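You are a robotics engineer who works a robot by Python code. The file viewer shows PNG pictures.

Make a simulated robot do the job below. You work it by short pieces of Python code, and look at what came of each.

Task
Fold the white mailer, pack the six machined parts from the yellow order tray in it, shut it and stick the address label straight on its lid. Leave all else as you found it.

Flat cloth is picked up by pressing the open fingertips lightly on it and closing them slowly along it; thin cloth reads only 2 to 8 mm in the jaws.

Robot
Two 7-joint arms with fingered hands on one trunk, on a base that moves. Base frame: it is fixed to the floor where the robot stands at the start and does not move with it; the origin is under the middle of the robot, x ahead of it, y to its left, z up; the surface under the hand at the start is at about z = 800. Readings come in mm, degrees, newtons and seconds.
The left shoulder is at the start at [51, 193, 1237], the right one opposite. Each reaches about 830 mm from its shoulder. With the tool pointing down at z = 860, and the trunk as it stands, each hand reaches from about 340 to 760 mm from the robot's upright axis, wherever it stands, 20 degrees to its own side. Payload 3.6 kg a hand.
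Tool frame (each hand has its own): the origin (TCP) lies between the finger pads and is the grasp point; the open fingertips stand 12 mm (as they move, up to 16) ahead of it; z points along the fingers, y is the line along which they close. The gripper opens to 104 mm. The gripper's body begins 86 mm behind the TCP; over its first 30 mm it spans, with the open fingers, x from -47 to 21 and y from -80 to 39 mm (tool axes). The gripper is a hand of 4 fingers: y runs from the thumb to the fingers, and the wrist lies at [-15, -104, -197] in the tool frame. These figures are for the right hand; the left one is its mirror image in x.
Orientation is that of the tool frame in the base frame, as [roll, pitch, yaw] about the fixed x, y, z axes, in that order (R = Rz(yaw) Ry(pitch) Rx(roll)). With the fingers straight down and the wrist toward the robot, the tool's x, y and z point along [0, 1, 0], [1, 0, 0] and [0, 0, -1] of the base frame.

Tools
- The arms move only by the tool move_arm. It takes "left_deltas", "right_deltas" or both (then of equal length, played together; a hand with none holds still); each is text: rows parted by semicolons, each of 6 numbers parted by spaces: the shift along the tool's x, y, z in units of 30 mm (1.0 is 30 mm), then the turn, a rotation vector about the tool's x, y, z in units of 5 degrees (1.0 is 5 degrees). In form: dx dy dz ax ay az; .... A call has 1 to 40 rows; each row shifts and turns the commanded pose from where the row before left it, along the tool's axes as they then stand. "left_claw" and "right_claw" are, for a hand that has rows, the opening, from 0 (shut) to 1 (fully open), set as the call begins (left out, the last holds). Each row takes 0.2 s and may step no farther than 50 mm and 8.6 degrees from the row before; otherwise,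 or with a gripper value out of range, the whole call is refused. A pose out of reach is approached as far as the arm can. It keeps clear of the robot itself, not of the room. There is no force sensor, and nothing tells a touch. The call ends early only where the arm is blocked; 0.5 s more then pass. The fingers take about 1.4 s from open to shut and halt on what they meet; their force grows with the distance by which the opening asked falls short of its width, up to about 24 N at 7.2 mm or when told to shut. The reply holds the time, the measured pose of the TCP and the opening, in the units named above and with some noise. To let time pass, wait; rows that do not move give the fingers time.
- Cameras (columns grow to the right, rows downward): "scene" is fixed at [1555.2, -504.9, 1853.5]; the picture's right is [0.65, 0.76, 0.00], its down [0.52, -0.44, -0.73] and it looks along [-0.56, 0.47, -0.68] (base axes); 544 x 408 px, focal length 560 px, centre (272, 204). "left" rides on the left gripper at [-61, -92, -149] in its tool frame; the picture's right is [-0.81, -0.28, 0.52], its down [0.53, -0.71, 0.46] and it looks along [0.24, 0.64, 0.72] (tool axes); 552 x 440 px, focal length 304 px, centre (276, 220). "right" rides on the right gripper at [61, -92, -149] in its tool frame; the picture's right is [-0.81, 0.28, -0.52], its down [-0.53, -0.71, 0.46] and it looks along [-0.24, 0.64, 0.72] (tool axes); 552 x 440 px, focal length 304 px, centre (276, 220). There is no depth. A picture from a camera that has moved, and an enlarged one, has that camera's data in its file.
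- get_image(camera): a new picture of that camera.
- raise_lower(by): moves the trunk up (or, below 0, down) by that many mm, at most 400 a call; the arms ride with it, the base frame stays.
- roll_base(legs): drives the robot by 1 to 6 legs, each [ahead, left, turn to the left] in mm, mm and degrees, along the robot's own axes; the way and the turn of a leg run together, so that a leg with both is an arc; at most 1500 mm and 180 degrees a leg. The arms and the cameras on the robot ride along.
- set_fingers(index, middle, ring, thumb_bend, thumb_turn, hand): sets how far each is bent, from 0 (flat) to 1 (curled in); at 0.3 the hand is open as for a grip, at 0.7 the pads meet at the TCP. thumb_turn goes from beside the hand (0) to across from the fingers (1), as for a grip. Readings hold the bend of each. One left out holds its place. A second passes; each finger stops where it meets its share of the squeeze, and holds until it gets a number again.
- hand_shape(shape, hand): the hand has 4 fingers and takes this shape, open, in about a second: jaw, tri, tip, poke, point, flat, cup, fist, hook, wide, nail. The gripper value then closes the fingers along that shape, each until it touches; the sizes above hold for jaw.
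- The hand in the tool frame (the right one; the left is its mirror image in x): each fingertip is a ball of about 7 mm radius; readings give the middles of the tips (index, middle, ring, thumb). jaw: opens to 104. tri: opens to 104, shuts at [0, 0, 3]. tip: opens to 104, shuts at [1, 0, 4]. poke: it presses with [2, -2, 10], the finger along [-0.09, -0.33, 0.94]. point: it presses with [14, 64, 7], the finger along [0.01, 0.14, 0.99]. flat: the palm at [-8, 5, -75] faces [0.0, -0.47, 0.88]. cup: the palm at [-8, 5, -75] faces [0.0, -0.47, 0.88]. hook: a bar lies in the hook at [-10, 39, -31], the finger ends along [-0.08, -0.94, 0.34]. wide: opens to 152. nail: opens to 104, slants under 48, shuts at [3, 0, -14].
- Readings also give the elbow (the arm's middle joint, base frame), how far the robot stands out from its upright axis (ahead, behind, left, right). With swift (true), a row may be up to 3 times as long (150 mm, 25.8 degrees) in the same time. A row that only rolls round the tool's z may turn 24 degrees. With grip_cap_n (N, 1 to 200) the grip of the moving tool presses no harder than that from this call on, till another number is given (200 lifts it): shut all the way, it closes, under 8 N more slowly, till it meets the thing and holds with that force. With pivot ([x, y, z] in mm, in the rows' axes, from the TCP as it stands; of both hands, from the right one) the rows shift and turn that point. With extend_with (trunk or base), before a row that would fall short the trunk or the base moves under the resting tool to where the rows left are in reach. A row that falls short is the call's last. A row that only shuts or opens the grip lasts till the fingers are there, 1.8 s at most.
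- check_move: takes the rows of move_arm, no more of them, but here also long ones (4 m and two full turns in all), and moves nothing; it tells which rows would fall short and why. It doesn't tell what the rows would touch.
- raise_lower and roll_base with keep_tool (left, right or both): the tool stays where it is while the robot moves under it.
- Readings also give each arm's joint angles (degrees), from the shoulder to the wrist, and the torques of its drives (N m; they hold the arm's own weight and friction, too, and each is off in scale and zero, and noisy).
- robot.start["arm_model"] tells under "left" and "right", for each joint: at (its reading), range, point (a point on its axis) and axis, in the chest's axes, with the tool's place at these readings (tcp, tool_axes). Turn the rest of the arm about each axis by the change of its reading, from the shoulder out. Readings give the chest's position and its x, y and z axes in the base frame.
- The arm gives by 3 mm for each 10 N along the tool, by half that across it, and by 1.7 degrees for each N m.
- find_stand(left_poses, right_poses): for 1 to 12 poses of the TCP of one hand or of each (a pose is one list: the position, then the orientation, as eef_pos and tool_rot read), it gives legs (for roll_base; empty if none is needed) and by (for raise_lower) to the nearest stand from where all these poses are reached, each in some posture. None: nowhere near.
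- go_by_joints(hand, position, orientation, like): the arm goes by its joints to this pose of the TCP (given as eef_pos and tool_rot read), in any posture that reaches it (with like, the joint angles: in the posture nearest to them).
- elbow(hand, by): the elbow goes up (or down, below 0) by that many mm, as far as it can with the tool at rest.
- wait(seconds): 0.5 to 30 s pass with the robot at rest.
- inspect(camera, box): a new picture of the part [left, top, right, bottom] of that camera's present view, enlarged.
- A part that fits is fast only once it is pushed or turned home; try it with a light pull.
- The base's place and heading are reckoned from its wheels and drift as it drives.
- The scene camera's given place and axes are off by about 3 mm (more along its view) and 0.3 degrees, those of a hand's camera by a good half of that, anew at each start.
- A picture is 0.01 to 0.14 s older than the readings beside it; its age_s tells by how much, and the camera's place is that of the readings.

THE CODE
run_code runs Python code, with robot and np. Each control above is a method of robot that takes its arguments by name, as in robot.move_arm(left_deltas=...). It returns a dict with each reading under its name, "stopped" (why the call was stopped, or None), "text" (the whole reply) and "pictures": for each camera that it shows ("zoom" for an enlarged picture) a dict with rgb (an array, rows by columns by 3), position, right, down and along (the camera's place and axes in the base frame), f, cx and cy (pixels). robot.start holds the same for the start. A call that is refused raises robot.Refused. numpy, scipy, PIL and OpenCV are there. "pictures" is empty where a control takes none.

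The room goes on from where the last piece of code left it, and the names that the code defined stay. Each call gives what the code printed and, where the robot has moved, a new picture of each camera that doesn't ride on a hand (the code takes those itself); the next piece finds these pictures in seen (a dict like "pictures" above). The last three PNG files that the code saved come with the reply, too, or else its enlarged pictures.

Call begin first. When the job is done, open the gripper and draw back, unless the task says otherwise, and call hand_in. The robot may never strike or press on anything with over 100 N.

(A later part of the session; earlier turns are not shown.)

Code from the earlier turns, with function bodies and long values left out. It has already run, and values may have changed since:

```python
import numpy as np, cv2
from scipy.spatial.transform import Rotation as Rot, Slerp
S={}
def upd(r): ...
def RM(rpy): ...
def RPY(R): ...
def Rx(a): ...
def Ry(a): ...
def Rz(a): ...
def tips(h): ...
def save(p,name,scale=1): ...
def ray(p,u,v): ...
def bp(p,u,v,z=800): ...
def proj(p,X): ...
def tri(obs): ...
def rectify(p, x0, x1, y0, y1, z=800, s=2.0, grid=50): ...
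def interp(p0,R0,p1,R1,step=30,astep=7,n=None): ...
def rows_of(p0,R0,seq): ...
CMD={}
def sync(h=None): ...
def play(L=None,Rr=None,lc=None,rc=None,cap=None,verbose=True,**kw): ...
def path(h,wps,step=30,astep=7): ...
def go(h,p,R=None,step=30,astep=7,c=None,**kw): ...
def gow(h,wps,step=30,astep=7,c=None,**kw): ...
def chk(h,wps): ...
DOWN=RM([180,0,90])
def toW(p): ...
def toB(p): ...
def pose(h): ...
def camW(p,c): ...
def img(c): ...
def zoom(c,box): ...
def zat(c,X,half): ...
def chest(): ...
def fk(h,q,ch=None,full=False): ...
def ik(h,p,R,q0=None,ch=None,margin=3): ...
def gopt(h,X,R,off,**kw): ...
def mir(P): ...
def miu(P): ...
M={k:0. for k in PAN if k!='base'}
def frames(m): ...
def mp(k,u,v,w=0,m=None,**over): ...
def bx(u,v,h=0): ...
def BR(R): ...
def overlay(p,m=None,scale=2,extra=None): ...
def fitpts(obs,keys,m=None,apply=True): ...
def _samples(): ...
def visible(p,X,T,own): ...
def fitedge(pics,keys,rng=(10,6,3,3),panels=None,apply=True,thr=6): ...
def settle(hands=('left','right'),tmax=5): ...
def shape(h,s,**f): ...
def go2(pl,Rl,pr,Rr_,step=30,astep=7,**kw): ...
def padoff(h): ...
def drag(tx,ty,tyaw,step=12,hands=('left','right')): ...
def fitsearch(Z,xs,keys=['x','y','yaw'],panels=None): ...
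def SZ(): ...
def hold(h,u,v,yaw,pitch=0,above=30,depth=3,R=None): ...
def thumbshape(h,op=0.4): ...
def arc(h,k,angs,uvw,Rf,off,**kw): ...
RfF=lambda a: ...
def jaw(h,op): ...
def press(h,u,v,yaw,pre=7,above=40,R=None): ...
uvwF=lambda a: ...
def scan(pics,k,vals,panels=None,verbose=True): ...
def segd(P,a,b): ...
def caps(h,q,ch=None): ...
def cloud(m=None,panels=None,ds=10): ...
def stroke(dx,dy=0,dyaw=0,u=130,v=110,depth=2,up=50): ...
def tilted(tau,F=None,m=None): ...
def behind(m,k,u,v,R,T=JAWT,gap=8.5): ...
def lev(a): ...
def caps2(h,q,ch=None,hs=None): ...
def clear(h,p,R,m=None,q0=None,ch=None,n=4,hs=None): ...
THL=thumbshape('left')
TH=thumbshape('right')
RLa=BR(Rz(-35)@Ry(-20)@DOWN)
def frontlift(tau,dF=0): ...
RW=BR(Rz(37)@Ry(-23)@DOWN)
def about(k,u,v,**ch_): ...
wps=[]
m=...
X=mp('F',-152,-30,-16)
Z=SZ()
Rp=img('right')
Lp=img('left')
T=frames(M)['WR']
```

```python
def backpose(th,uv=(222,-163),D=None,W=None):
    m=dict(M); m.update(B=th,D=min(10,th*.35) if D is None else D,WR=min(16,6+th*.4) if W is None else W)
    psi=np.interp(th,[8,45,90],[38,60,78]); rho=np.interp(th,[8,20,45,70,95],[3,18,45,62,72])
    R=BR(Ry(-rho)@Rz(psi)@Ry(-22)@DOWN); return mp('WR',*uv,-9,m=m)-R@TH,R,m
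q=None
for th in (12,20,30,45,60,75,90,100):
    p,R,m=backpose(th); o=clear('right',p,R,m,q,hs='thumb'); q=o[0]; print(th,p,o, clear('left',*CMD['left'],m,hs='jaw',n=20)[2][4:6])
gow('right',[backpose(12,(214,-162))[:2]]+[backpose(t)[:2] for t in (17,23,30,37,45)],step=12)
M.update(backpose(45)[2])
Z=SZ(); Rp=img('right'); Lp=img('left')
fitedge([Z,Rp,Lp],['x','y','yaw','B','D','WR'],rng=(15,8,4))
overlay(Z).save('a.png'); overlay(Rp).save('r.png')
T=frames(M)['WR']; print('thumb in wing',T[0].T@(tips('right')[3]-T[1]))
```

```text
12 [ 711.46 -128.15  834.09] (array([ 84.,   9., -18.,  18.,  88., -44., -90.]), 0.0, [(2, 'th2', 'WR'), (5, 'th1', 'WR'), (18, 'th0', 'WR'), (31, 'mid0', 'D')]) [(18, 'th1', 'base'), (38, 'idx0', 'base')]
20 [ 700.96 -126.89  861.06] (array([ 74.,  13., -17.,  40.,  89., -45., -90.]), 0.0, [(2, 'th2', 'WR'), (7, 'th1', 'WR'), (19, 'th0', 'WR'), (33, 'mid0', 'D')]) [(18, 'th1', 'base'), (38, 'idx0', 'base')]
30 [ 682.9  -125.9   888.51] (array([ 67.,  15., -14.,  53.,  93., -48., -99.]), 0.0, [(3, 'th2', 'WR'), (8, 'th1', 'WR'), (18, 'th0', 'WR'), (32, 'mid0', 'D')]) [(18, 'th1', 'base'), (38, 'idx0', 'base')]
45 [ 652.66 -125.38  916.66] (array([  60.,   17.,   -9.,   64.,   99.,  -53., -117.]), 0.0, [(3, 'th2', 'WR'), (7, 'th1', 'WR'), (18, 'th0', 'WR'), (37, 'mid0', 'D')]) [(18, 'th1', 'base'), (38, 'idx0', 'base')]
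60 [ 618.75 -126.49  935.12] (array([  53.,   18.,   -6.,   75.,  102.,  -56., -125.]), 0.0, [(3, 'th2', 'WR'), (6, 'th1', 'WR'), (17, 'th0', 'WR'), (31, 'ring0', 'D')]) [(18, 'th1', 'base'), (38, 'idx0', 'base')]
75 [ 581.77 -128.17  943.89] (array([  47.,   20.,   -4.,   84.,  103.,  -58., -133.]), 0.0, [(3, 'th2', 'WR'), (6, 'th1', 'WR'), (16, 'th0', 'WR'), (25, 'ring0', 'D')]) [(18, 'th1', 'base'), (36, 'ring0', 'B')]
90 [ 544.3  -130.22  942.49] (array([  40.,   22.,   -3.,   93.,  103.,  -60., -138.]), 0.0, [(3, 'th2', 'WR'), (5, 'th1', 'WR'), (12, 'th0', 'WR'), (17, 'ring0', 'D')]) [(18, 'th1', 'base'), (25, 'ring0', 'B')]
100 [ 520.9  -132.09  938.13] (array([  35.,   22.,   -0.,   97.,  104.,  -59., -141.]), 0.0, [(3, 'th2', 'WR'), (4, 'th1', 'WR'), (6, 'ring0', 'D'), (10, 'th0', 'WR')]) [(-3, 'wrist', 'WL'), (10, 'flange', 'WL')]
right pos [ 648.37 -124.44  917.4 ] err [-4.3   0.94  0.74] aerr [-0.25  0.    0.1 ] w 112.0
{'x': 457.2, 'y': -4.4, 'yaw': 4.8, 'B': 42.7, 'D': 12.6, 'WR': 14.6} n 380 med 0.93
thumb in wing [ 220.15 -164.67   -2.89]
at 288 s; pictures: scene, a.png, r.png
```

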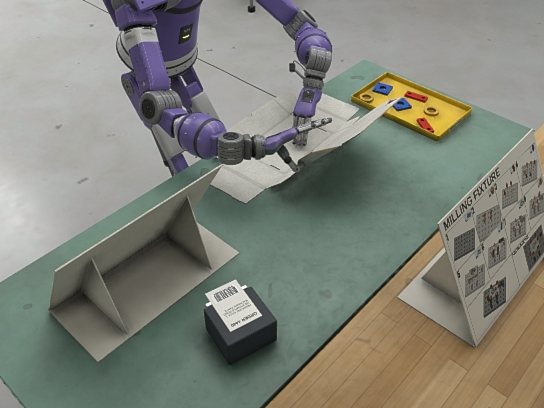

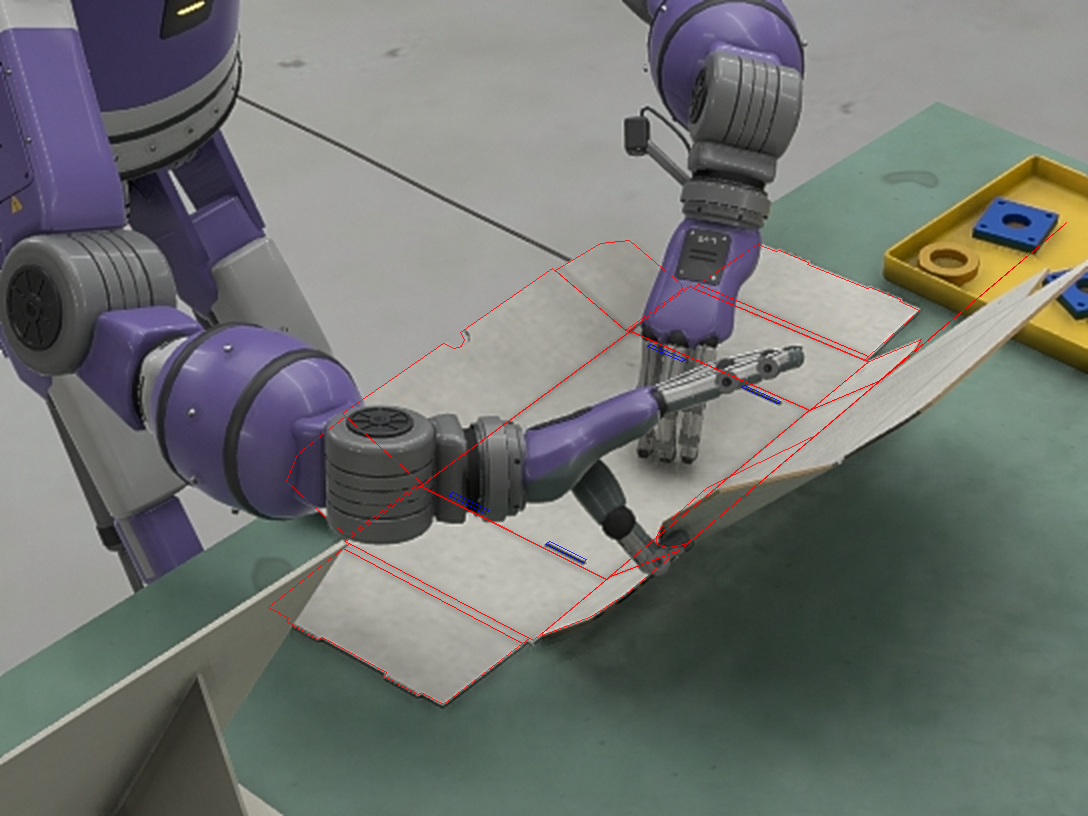

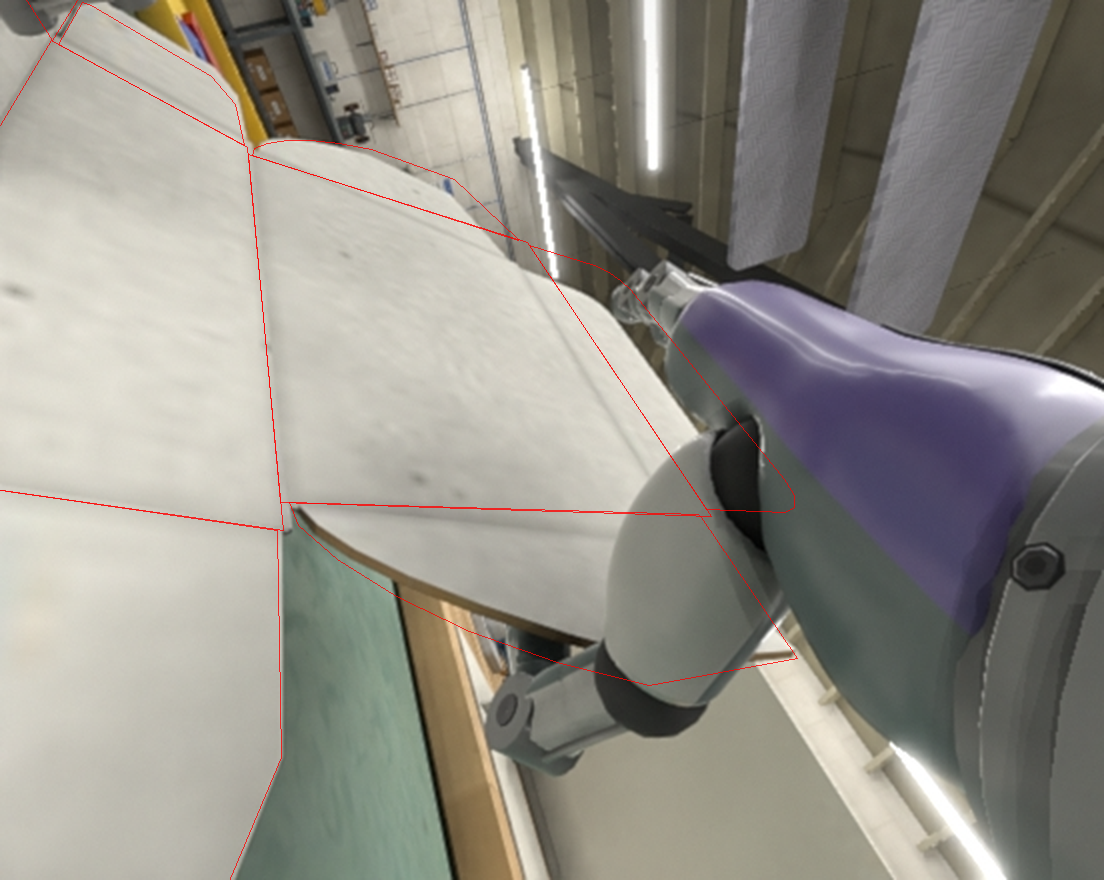

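```python
M.update(D=6,WR=28); fitedge([Z,Rp,Lp],['x','y','yaw','B','D','WR'],rng=(8,4,3))
T=frames(M)['WR']; print('thumb in wing',T[0].T@(tips('right')[3]-T[1]))
Dn,Wn=M['D'],M['WR']
gow('right',[backpose(t,(221,-161),Dn,Wn)[:2] for t in (46,52,58,64,70)],step=12)
M.update(backpose(69,(221,-161),Dn,Wn)[2])
Z=SZ(); Rp=img('right'); Lp=img('left')
fitedge([Z,Rp,Lp],['x','y','yaw','B','D','WR'],rng=(10,6,3))
overlay(Z).save('a.png'); overlay(Rp).save('r.png')
T=frames(M)['WR']; print('thumb in wing',T[0].T@(tips('right')[3]-T[1]))
```

```text
{'x': 457.2, 'y': -4.6, 'yaw': 4.7, 'B': 42.7, 'D': 5.8, 'WR': 23.3} n 333 med 0.59
thumb in wing [ 218.6  -166.12   -4.14]
right pos [ 590.97 -123.34  941.3 ] err [-1.76  1.01 -0.69] aerr [-0.13  0.16 -0.06] w 112.4
{'x': 457.9, 'y': -4.9, 'yaw': 4.6, 'B': 65.4, 'D': 10.3, 'WR': 21.9} n 302 med 0.63
thumb in wing [ 220.15 -162.19   -1.74]
at 290 s; pictures: scene, a.png, r.png
```

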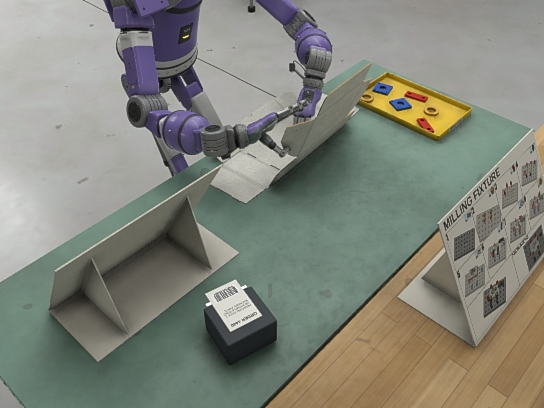

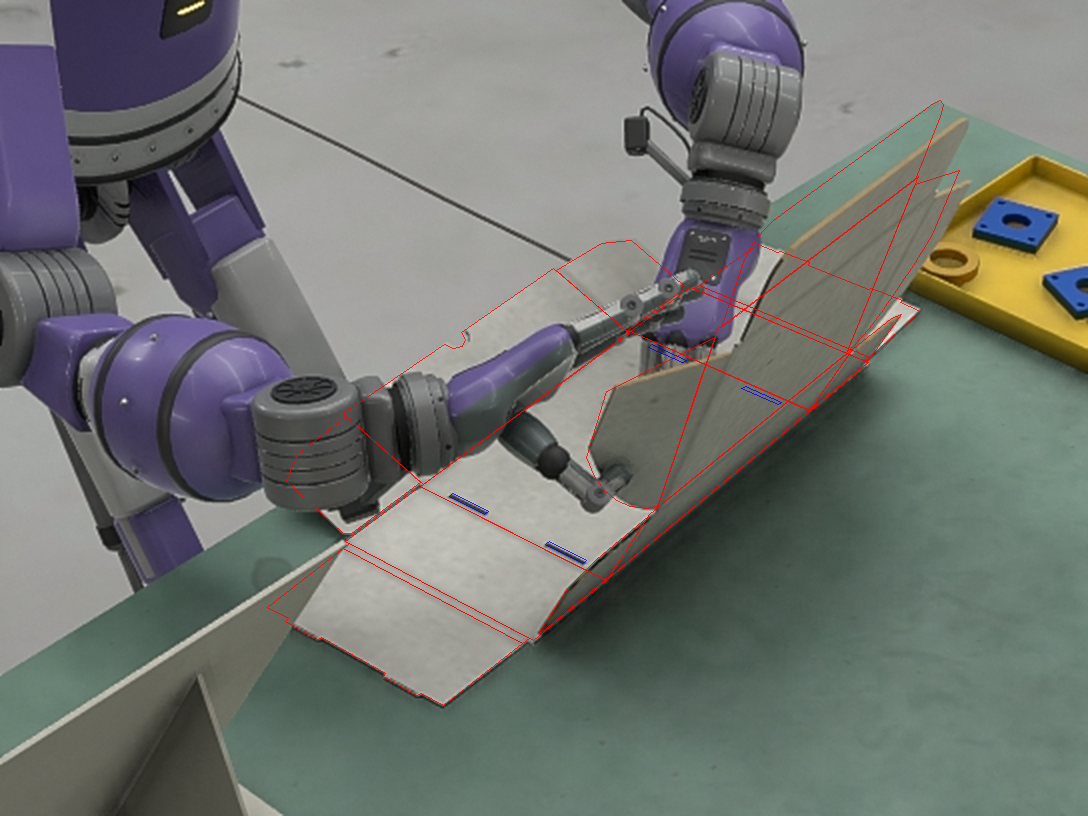

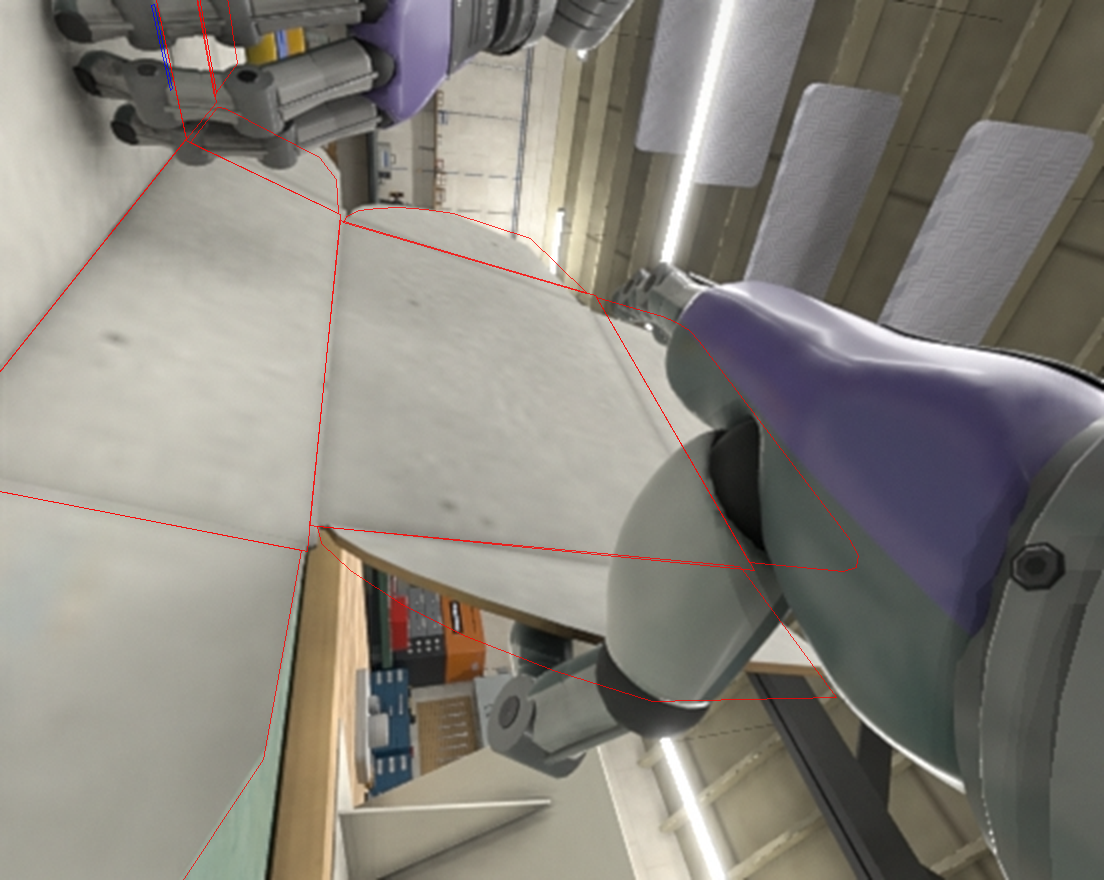

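```python
def thw(h='right',k='WR',i=3):
    T=frames(M)[k]; return T[0].T@(tips(h)[i]-T[1])
M['D']=8; scan([Z,Rp],'WR',np.arange(10,55,2.),['WR']); fitedge([Z,Rp,Lp],['B','D','WR'],rng=(4,3)); print(thw())
Dn,Wn=M['D'],M['WR']
gow('right',[backpose(t,(221,-158),Dn,Wn)[:2] for t in (70,76,82,88,93)],step=12)
M.update(backpose(90,(221,-158),Dn,Wn)[2])
Z=SZ(); Rp=img('right'); Lp=img('left')
scan([Z,Rp],'B',np.arange(80,100,1.),['BL','BR','D','T','WL']);scan([Z,Rp],'WR',np.arange(10,65,2.),['WR'])
fitedge([Z,Rp,Lp],['x','y','yaw','B','D','WR'],rng=(5,3))
overlay(Z).save('a.png'); overlay(Rp).save('r.png'); print(thw())
```

```text
scan WR 24.0
{'B': 65.2, 'D': 8.5, 'WR': 24.1} n 302 med 0.74
[ 219.6  -163.04   -1.4 ]
right pos [ 532.42 -125.12  939.4 ] err [-1.68  0.37 -0.76] aerr [-0.03  0.03 -0.2 ] w 112.4
scan B 86.0
scan WR 40.0
{'x': 458.3, 'y': -5.5, 'yaw': 4.5, 'B': 88.0, 'D': 5.1, 'WR': 37.6} n 313 med 0.57
[ 218.33 -163.97   -7.12]
at 293 s; pictures: scene, a.png, r.png
```

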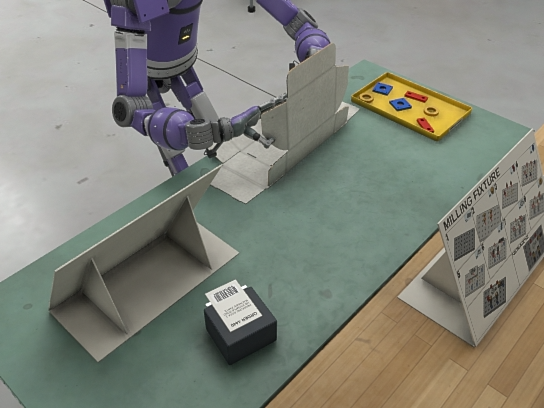

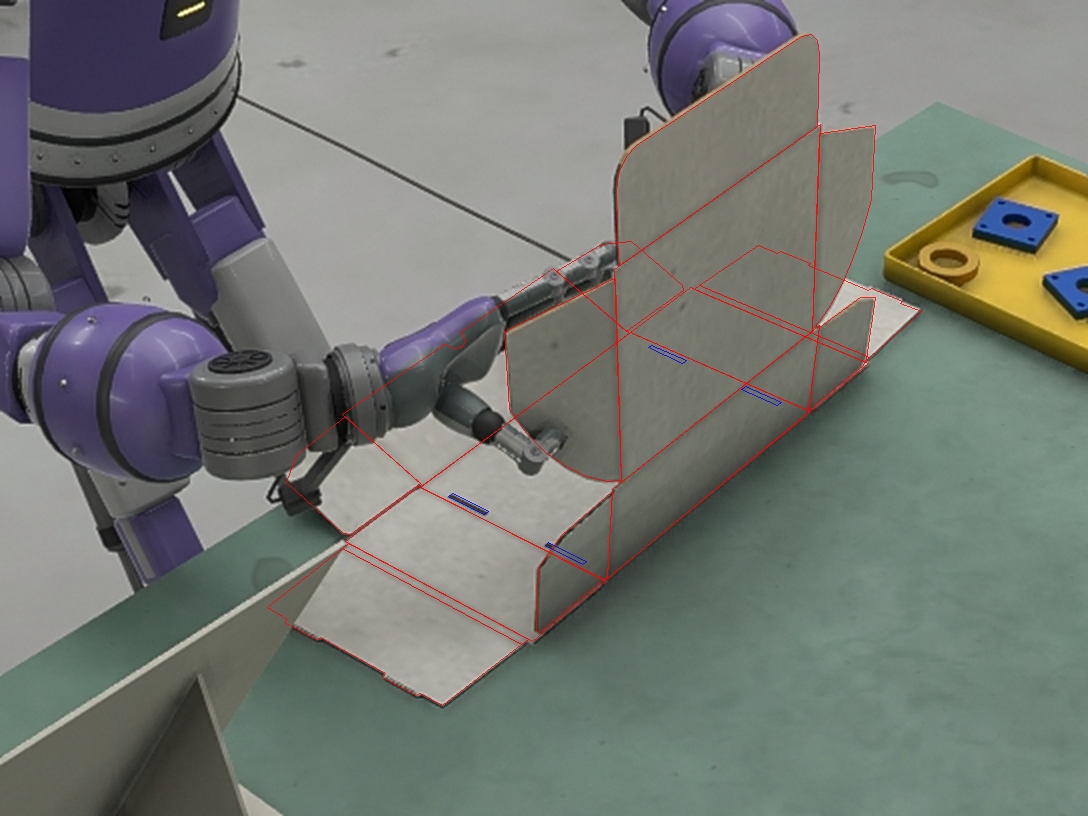

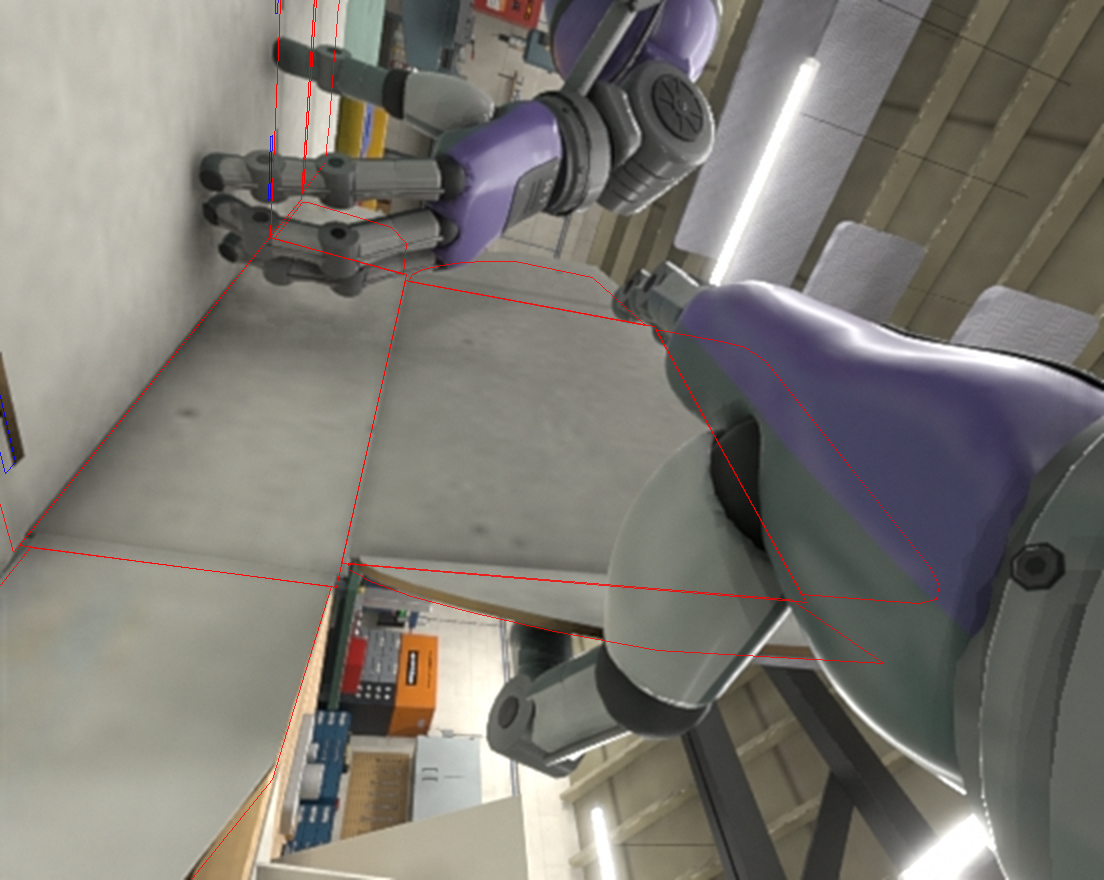

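```python
gow('right',[backpose(t,(221,-160),5,38)[:2] for t in (93,98)],step=12)
gow('right',[backpose(t,(221,-162),d,w)[:2] for t,d,w in ((92,4,32),(85,3,26),(78,2,20),(70,1,15),(62,0,10),(54,0,8),(46,0,6),(40,0,6))],step=12)
M.update(B=55,D=0,WR=10)
Z=SZ(); Rp=img('right'); Lp=img('left')
scan([Z,Rp],'B',np.arange(36,75,1.),['BL','BR','D','T','WL']);scan([Z,Rp],'WR',np.arange(-4,35,2.),['WR'])
fitedge([Z,Rp,Lp],['x','y','yaw','B','D','WR'],rng=(5,3))
overlay(Z).save('a.png'); overlay(Rp).save('r.png'); print(thw())
```

```text
right pos [ 510.37 -125.03  936.2 ] err [-4.46  0.79 -0.3 ] aerr [-0.08  0.02 -0.01] w 112.8
right pos [ 675.8  -124.99  892.8 ] err [-0.59 -0.54 -1.8 ] aerr [ 0.11  0.2  -0.25] w 110.4
scan B 51.0
scan WR 24.0
{'x': 457.6, 'y': -3.7, 'yaw': 4.8, 'B': 50.3, 'D': 0.8, 'WR': 24.9} n 319 med 0.6
[ 214.88 -148.52  -48.47]
at 298 s; pictures: scene, a.png, r.png
```

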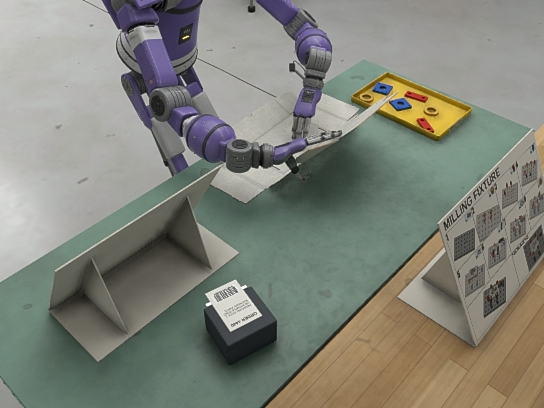

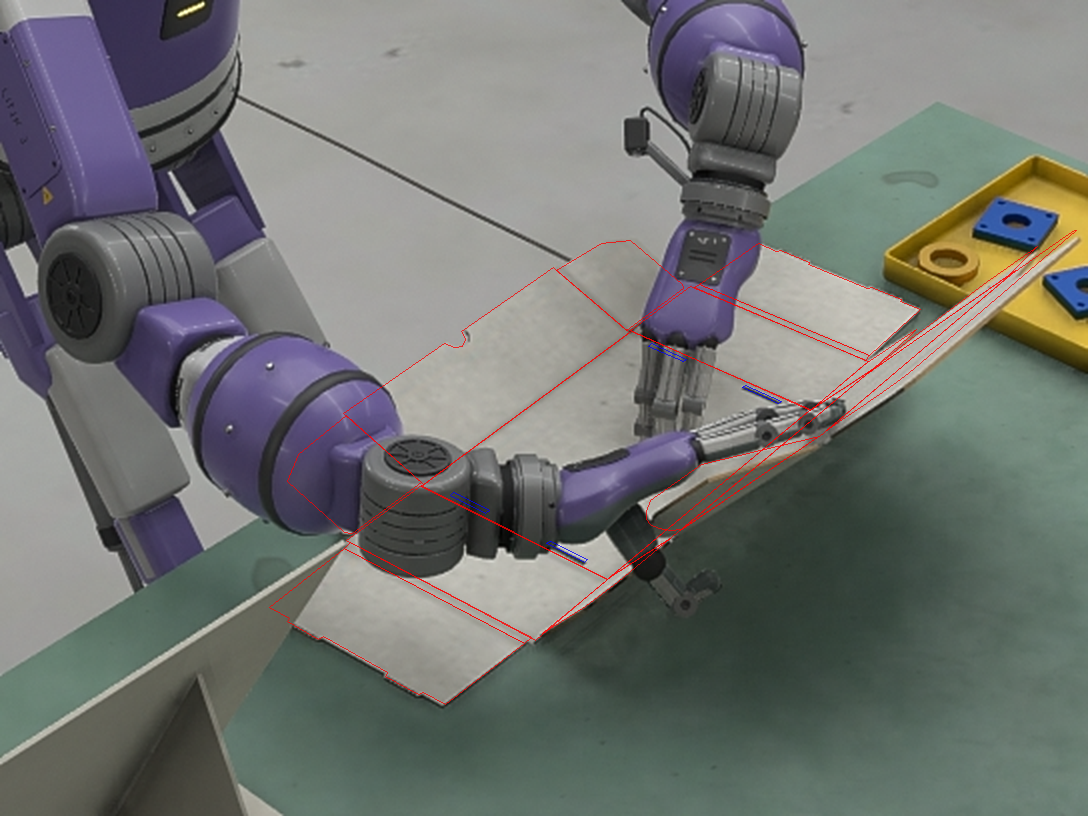

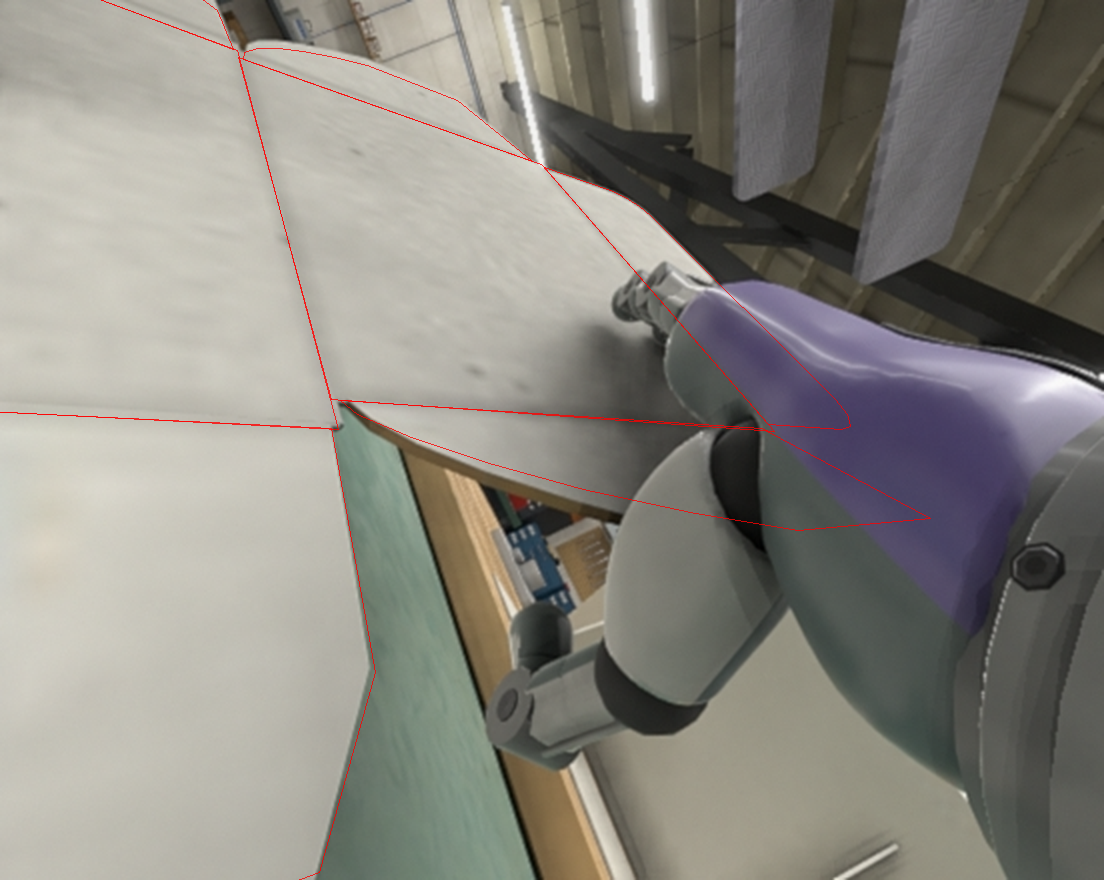

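```python
p,R,m=backpose(52,(221,-162),0,15); go('right',p,R,step=12)
go('right',p+[-40,-85,15],R,step=20)
go('left',CMD['left'][0]+[0,0,25],None,step=8,verbose=False)
go('right',[480,-220,950],BR(Rz(20)@Ry(-15)@DOWN))
Z=SZ(); Lp=img('left'); Rp=img('right')
scan([Z,Rp],'B',np.arange(36,75,1.),['BL','BR','D','T','WL']);fitedge([Z,Rp,Lp],['x','y','yaw','B','D','WR','F'],rng=(5,3))
press('left',20,90,-85,pre=8,above=15)
RfF=lambda a:BR(Rz(np.interp(a,[20,90],[15,0]))@Ry(np.interp(a,[0,90,130],[-20,-15,-5]))@DOWN)
uvwF=lambda a:(np.interp(a,[20,50],[-153,-149]),-55,-9)
q=None
for a in (20,60,90,115,130):
    m=dict(M);m['F']=a; X=mp('F',*uvwF(a),m=m); o=clear('right',X-RfF(a)@TH,RfF(a),m,q,hs='thumb');q=o[0];print(a,X,o)
overlay(Z).save('a.png')
```

```text
right pos [ 645.94 -122.03  918.2 ] err [-0.83  0.62 -1.99] aerr [-0.01  0.08 -0.1 ] w 110.4
right pos [ 603.81 -205.92  933.9 ] err [-2.97  1.73 -1.29] aerr [ 0.11 -0.12  0.01] w 110.4
right pos [ 477.97 -217.37  949.4 ] err [-2.03  2.63 -0.6 ] aerr [-0.18 -0.08 -0.05] w 110.5
scan B 49.0
{'x': 457.2, 'y': -4.3, 'yaw': 4.7, 'B': 49.8, 'D': 0.3, 'WR': 19.9, 'F': 21.4} n 391 med 0.52
left pos [469.22  85.55 812.5 ] err [-0.49 -1.52  7.1 ] aerr [-0.7  -0.63  0.18] w 91.8
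[[472.0, 31.2, 810.3], [488.4, 36.2, 809.8], [505.5, 36.2, 813.7], [459.7, 140.1, 809.1]] [65.0, 34.3, -45.8, 88.5, 76.6, -69.4, -48.4] [8.57, 3.82, 1.7, 2.2, -0.68, -0.11, -0.13]
20 [310.25 -71.59 816.3 ] (array([  5.,  14., -24., 134.,  -6., -53.,  11.]), 0.0, [(3, 'th2', 'F'), (10, 'th1', 'F'), (19, 'th0', 'F'), (48, 'palmA', 'F')])
60 [337.34 -69.35 852.43] (array([ 11.,   5., -24., 135., -13., -68.,  12.]), 0.0, [(3, 'th2', 'F'), (20, 'th1', 'F'), (23, 'th0', 'F'), (40, 'palmA', 'F')])
90 [368.03 -66.82 865.5 ] (array([ 18.,  -1., -24., 132., -18., -74.,  13.]), 0.0, [(3, 'th2', 'F'), (26, 'th1', 'F'), (32, 'th0', 'F'), (39, 'palmA', 'F')])
115 [395.82 -64.52 863.31] (array([ 26.,  -4., -21., 125., -14., -82.,  11.]), 0.0, [(3, 'th2', 'F'), (26, 'th1', 'F'), (38, 'th0', 'F'), (41, 'palmA', 'F')])
130 [411.12 -63.26 856.31] (array([ 31.,  -5., -19., 120., -12., -84.,  10.]), 0.0, [(2, 'th2', 'F'), (24, 'th1', 'F'), (39, 'mid0', 'B'), (42, 'th0', 'F')])
at 308 s; pictures: scene, a.png
```

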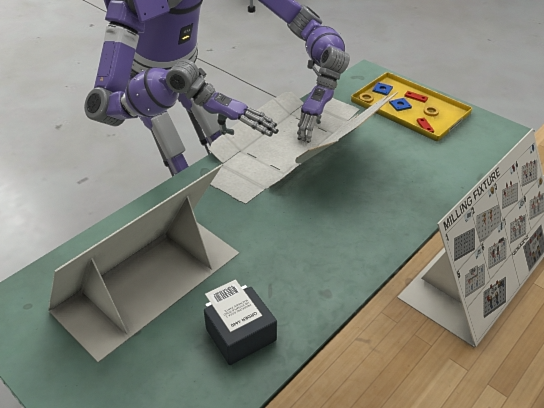

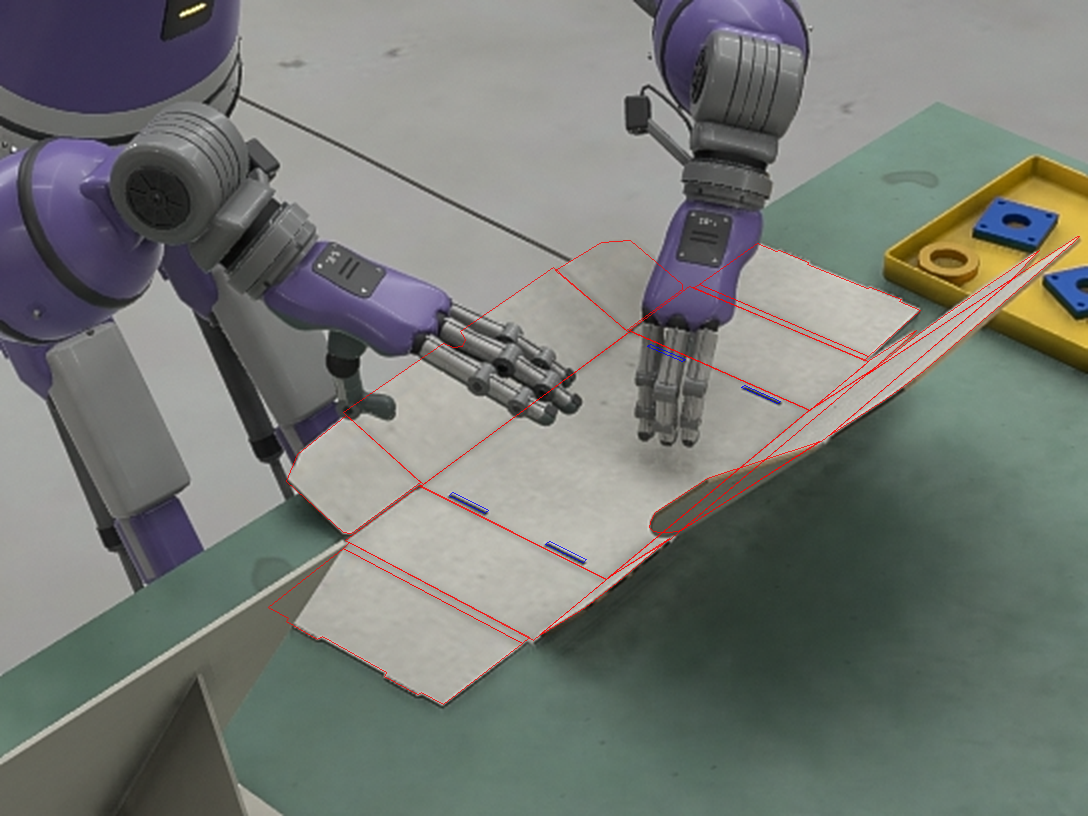

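```python
RfF=lambda a:BR(Rz(np.interp(a,[20,70],[20,-3]))@Ry(np.interp(a,[20,90,130],[-14,-12,-3]))@DOWN)
uvwF=lambda a:(np.interp(a,[20,50],[-153,-150]),-50,-9)
R=RfF(20); X=mp('F',-153,-50,-13)
w=[(X+[-28,-8,70]-R@TH,R),(X+[-28,-8,-2]-R@TH,R)]
print(chk('right',w)[:200])
gow('right',w,step=20); sync('right')
gopt('right',X,R,TH,step=10)
arc('right','F',np.arange(25,91,8),uvwF,RfF,TH)
Z=SZ(); M['F']=86; fitedge([Z],['x','y','yaw','F'],rng=(8,4),panels=['F','FL','FR','R','R2','L2']); overlay(Z).save('a.png')
arc('right','F',[96,103,110,117,124,129],uvwF,RfF,TH)
Z=SZ(); Lp=img('left'); M['F']=124; fitedge([Z,Lp],['x','y','yaw','F'],rng=(8,4),panels=['F','FL','FR','R','R2','L2']); overlay(Z).save('b.png')
arc('right','F',[120,110,100,90,80,70],uvwF,RfF,TH)
Z=SZ(); Lp=img('left'); Rp=img('right'); scan([Z,Rp],'F',np.arange(70,110,1.),['F','FL','FR']); fitedge([Z,Lp,Rp],['x','y','yaw','F'],rng=(5,3)); overlay(Z).save('c.png')
```

```text
right hand would fall short: row 1, 2 (row 1: joint 4 at its end (1 is at the shoulder); short by 85.0 mm and 0.0 degrees; another posture of the arm reaches the last pose; with extend_with the robot 
time: 310.9
left_eef_pos: [521.4, 529.5, 812.9]
left_tool_rot: [179.0, -0.6, 16.9]
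left_grip_width: 94.1
left_shape: jaw
left_bend: [0.34, 0.33, 0.34, 0.34, 0.98]
left_fingertips: [[-6.6, 54.0, 2.9], [12.0, 55.4, 4.4], [27.3, 54.9, -0.2], [0.0, -55.4, 2.6]]
left_joint angles: [64.9, 34.4, -45.6, 88.7, 76.8, -69.2, -48.6]
left_joint torques: [8.37, 1.61, 0.86, 1.94, -0.69, -0.09, -0.01]
left_elbow:
right pos [ 369.71 -114.41  901.5 ] err [ 60.   -52.39  97.39] aerr [ 0.2  -0.68 -0.22] w 110.5
right pos [336.98 -56.89 805.5 ] err [-0.73 -2.87 -0.61] aerr [-0.26  0.32  0.18] w 110.3
right pos [396.86 -63.14 854.7 ] err [-0.93 -1.55 -2.45] aerr [-0.01  0.43  0.18] w 110.4
{'x': 458.0, 'y': -4.9, 'yaw': 4.7, 'F': 79.5} n 110 med 0.49
right pos [439.39 -60.6  840.9 ] err [-1.32 -1.98 -2.92] aerr [-0.31  0.32  0.11] w 110.4
{'x': 457.8, 'y': -5.1, 'yaw': 4.7, 'F': 124.3} n 178 med 0.8
right pos [376.08 -67.44 849.5 ] err [-1.85 -3.46 -1.12] aerr [-0.21  0.17  0.24] w 110.4
scan F 72.0
{'x': 457.5, 'y': -6.6, 'yaw': 4.6, 'F': 72.8} n 329 med 0.68
at 319 s; pictures: scene, a.png, b.png, c.png
```

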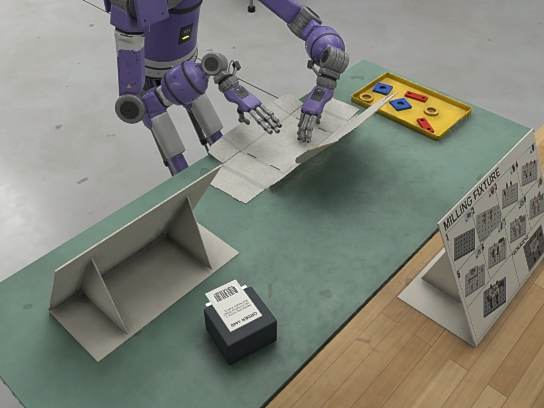

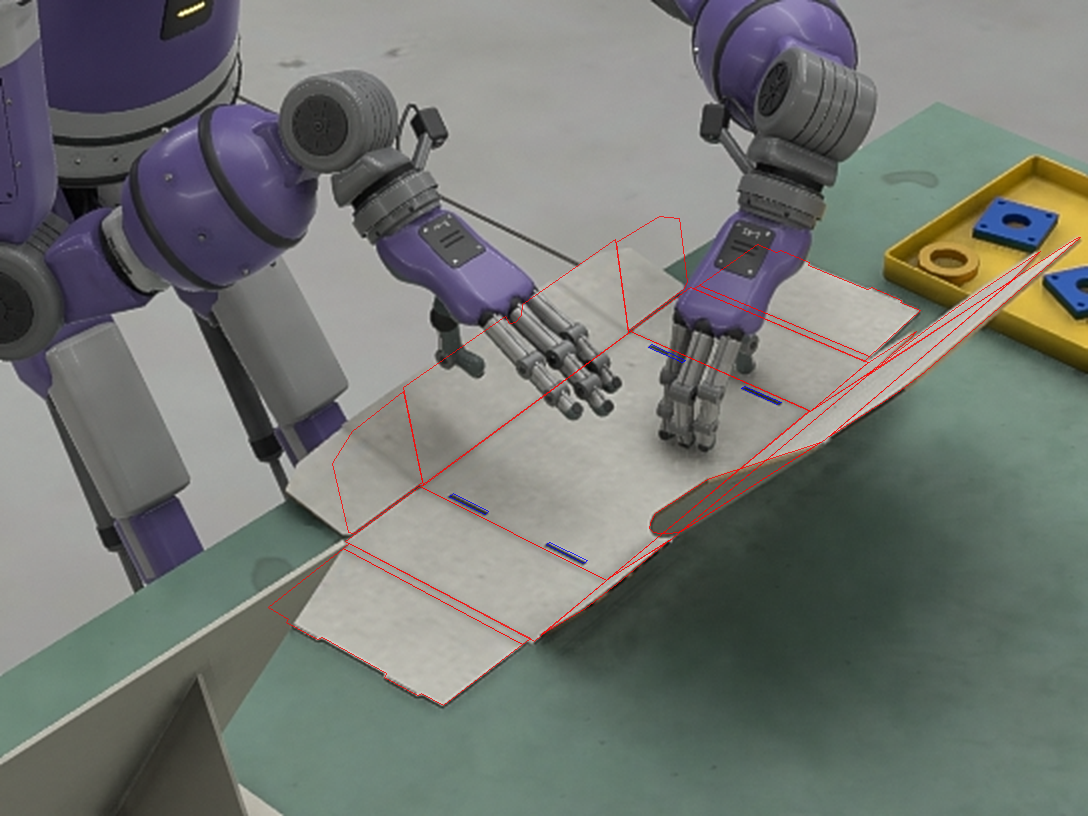

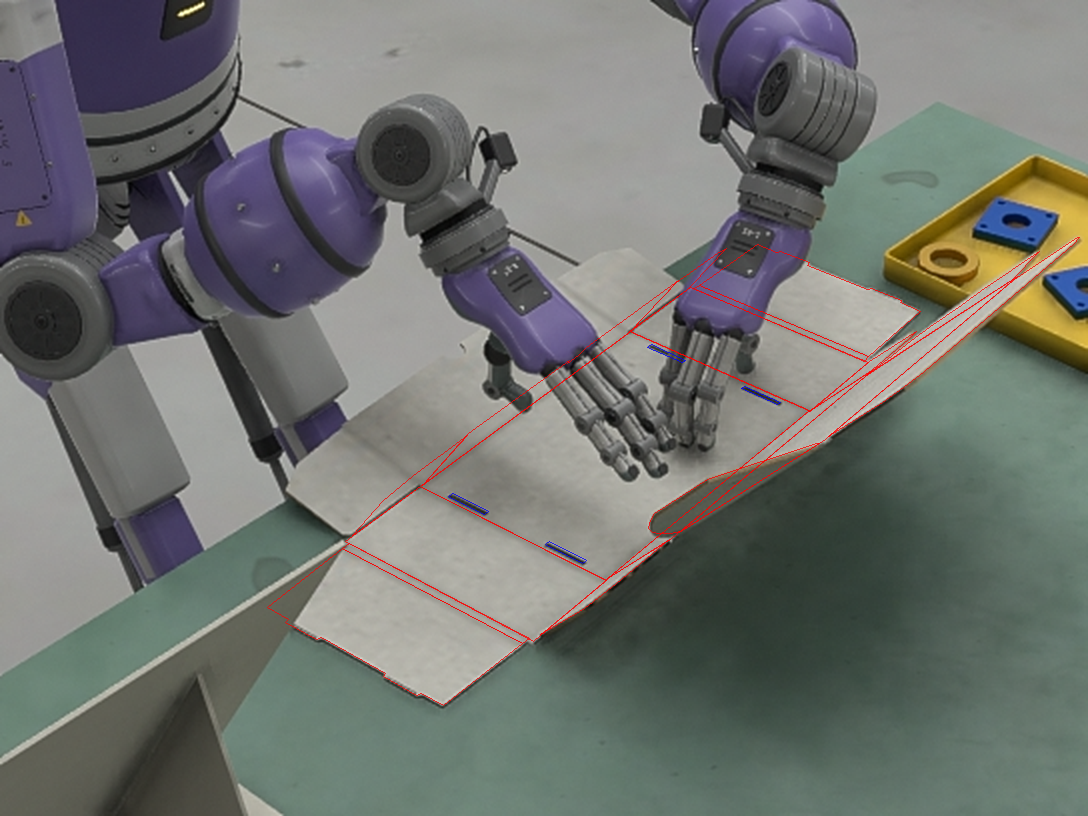

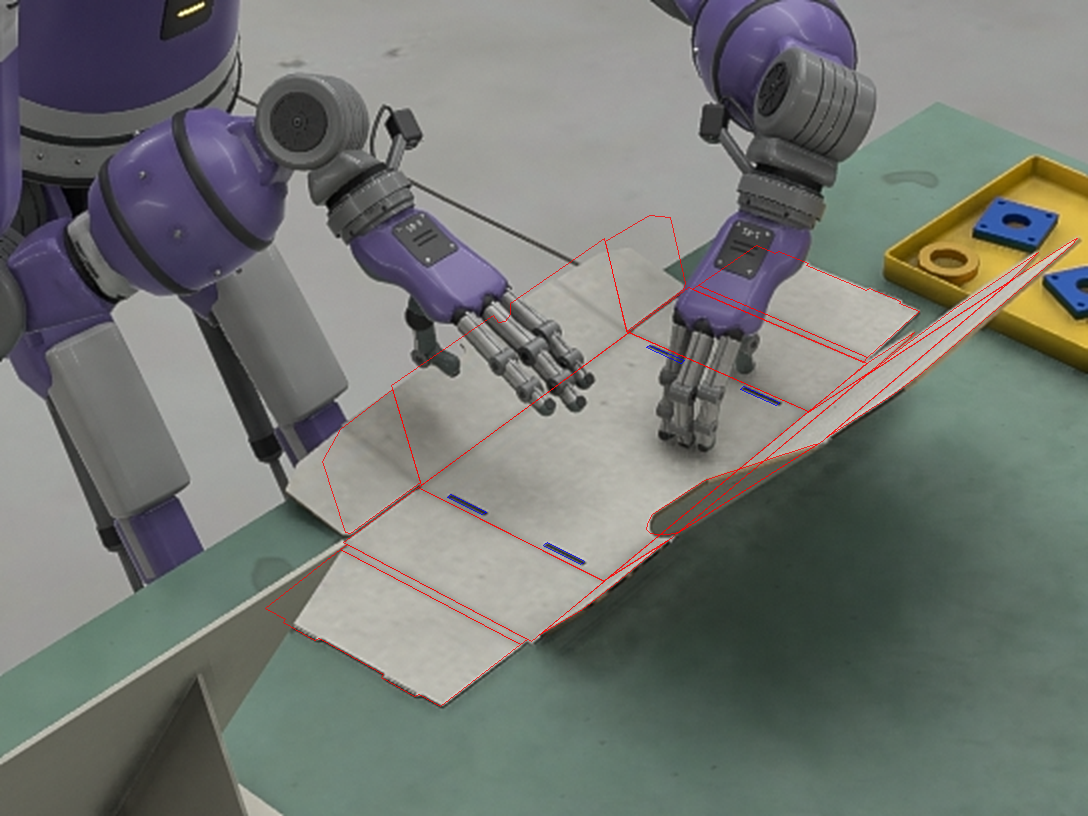

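```python
_play=play
class Short(Exception): pass
def play(L=None,Rr=None,lc=None,rc=None,cap=None,verbose=True,**kw):
    n=max(len(L or []),len(Rr or [])); seqs={}
    for h,s in (('left',L),('right',Rr)):
        if s: seqs[h]=list(s)+[s[-1]]*(n-len(s))
    for i in range(0,n,40):
        a=dict(kw)
        for h,s in seqs.items(): a[h+'_deltas']=';'.join(rows_of(*CMD[h],s[i:i+40]))
        if i==0:
            if lc is not None: a['left_claw']=float(lc)
            if rc is not None: a['right_claw']=float(rc)
            if cap is not None: a['grip_cap_n']=cap
        r=upd(robot.move_arm(**a)); S['text']=r['text']
        for h,s in seqs.items(): CMD[h]=s[i:i+40][-1]
        if r.get('stopped') or 'short' in r['text']:
            for h in seqs: sync(h)
            raise Short(str(r.get('stopped'))+' | '+' '.join(l for l in r['text'].split('\n') if 'short' in l or 'block' in l)+str([pose(h)[0] for h in seqs]))
    if verbose:
        for h,s in seqs.items():
            p,R=pose(h); pc,Rc=s[-1]
            print(h,'pos',p.round(1),'err',(p-pc).round(1),'aerr',np.degrees(Rot.from_matrix(R@Rc.T).as_rotvec()).round(1),'w',S[h+'_grip_width'])
    return r
def robotxy(): return toW(list(S['robot x, y, heading'][:2])+[0])[:2].round(1),S['robot x, y, heading'][2]-7
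go('left',CMD['left'][0]+[-20,0,60],None,step=12)
upd(robot.raise_lower(by=40)); upd(robot.roll_base(legs=[[-45,0,0]])); sync(); print(robotxy(),chest()[0],pose('left')[0],pose('right')[0])
M['F']=12
Z=SZ(); Lp=img('left'); Rp=img('right')
fitedge([Z],['x','y','yaw','F','B'],rng=(6,3),apply=False);fitedge([Lp,Rp],['x','y','yaw','F','B'],rng=(6,3))
overlay(Z).save('a.png'); overlay(Rp).save('r.png')
```

```text
left pos [448.5  87.6 866.8] err [-1.2  0.5  1.4] aerr [ 0.2 -0.1  0.2] w 94.4
(array([-79.7,  -8.5]), 0.09999999999999964) [ -46.57  -10.   1245.7 ] [403.08  87.63 907.1 ] [331.96 -65.75 888.3 ]
{'x': 458.0, 'y': -5.1, 'yaw': 4.6, 'F': 12.4, 'B': 49.9} n 256 med 0.36
{'x': 457.5, 'y': -5.5, 'yaw': 4.6, 'F': 14.9, 'B': 50.2} n 311 med 0.57
at 323 s; pictures: scene, a.png, r.png
```

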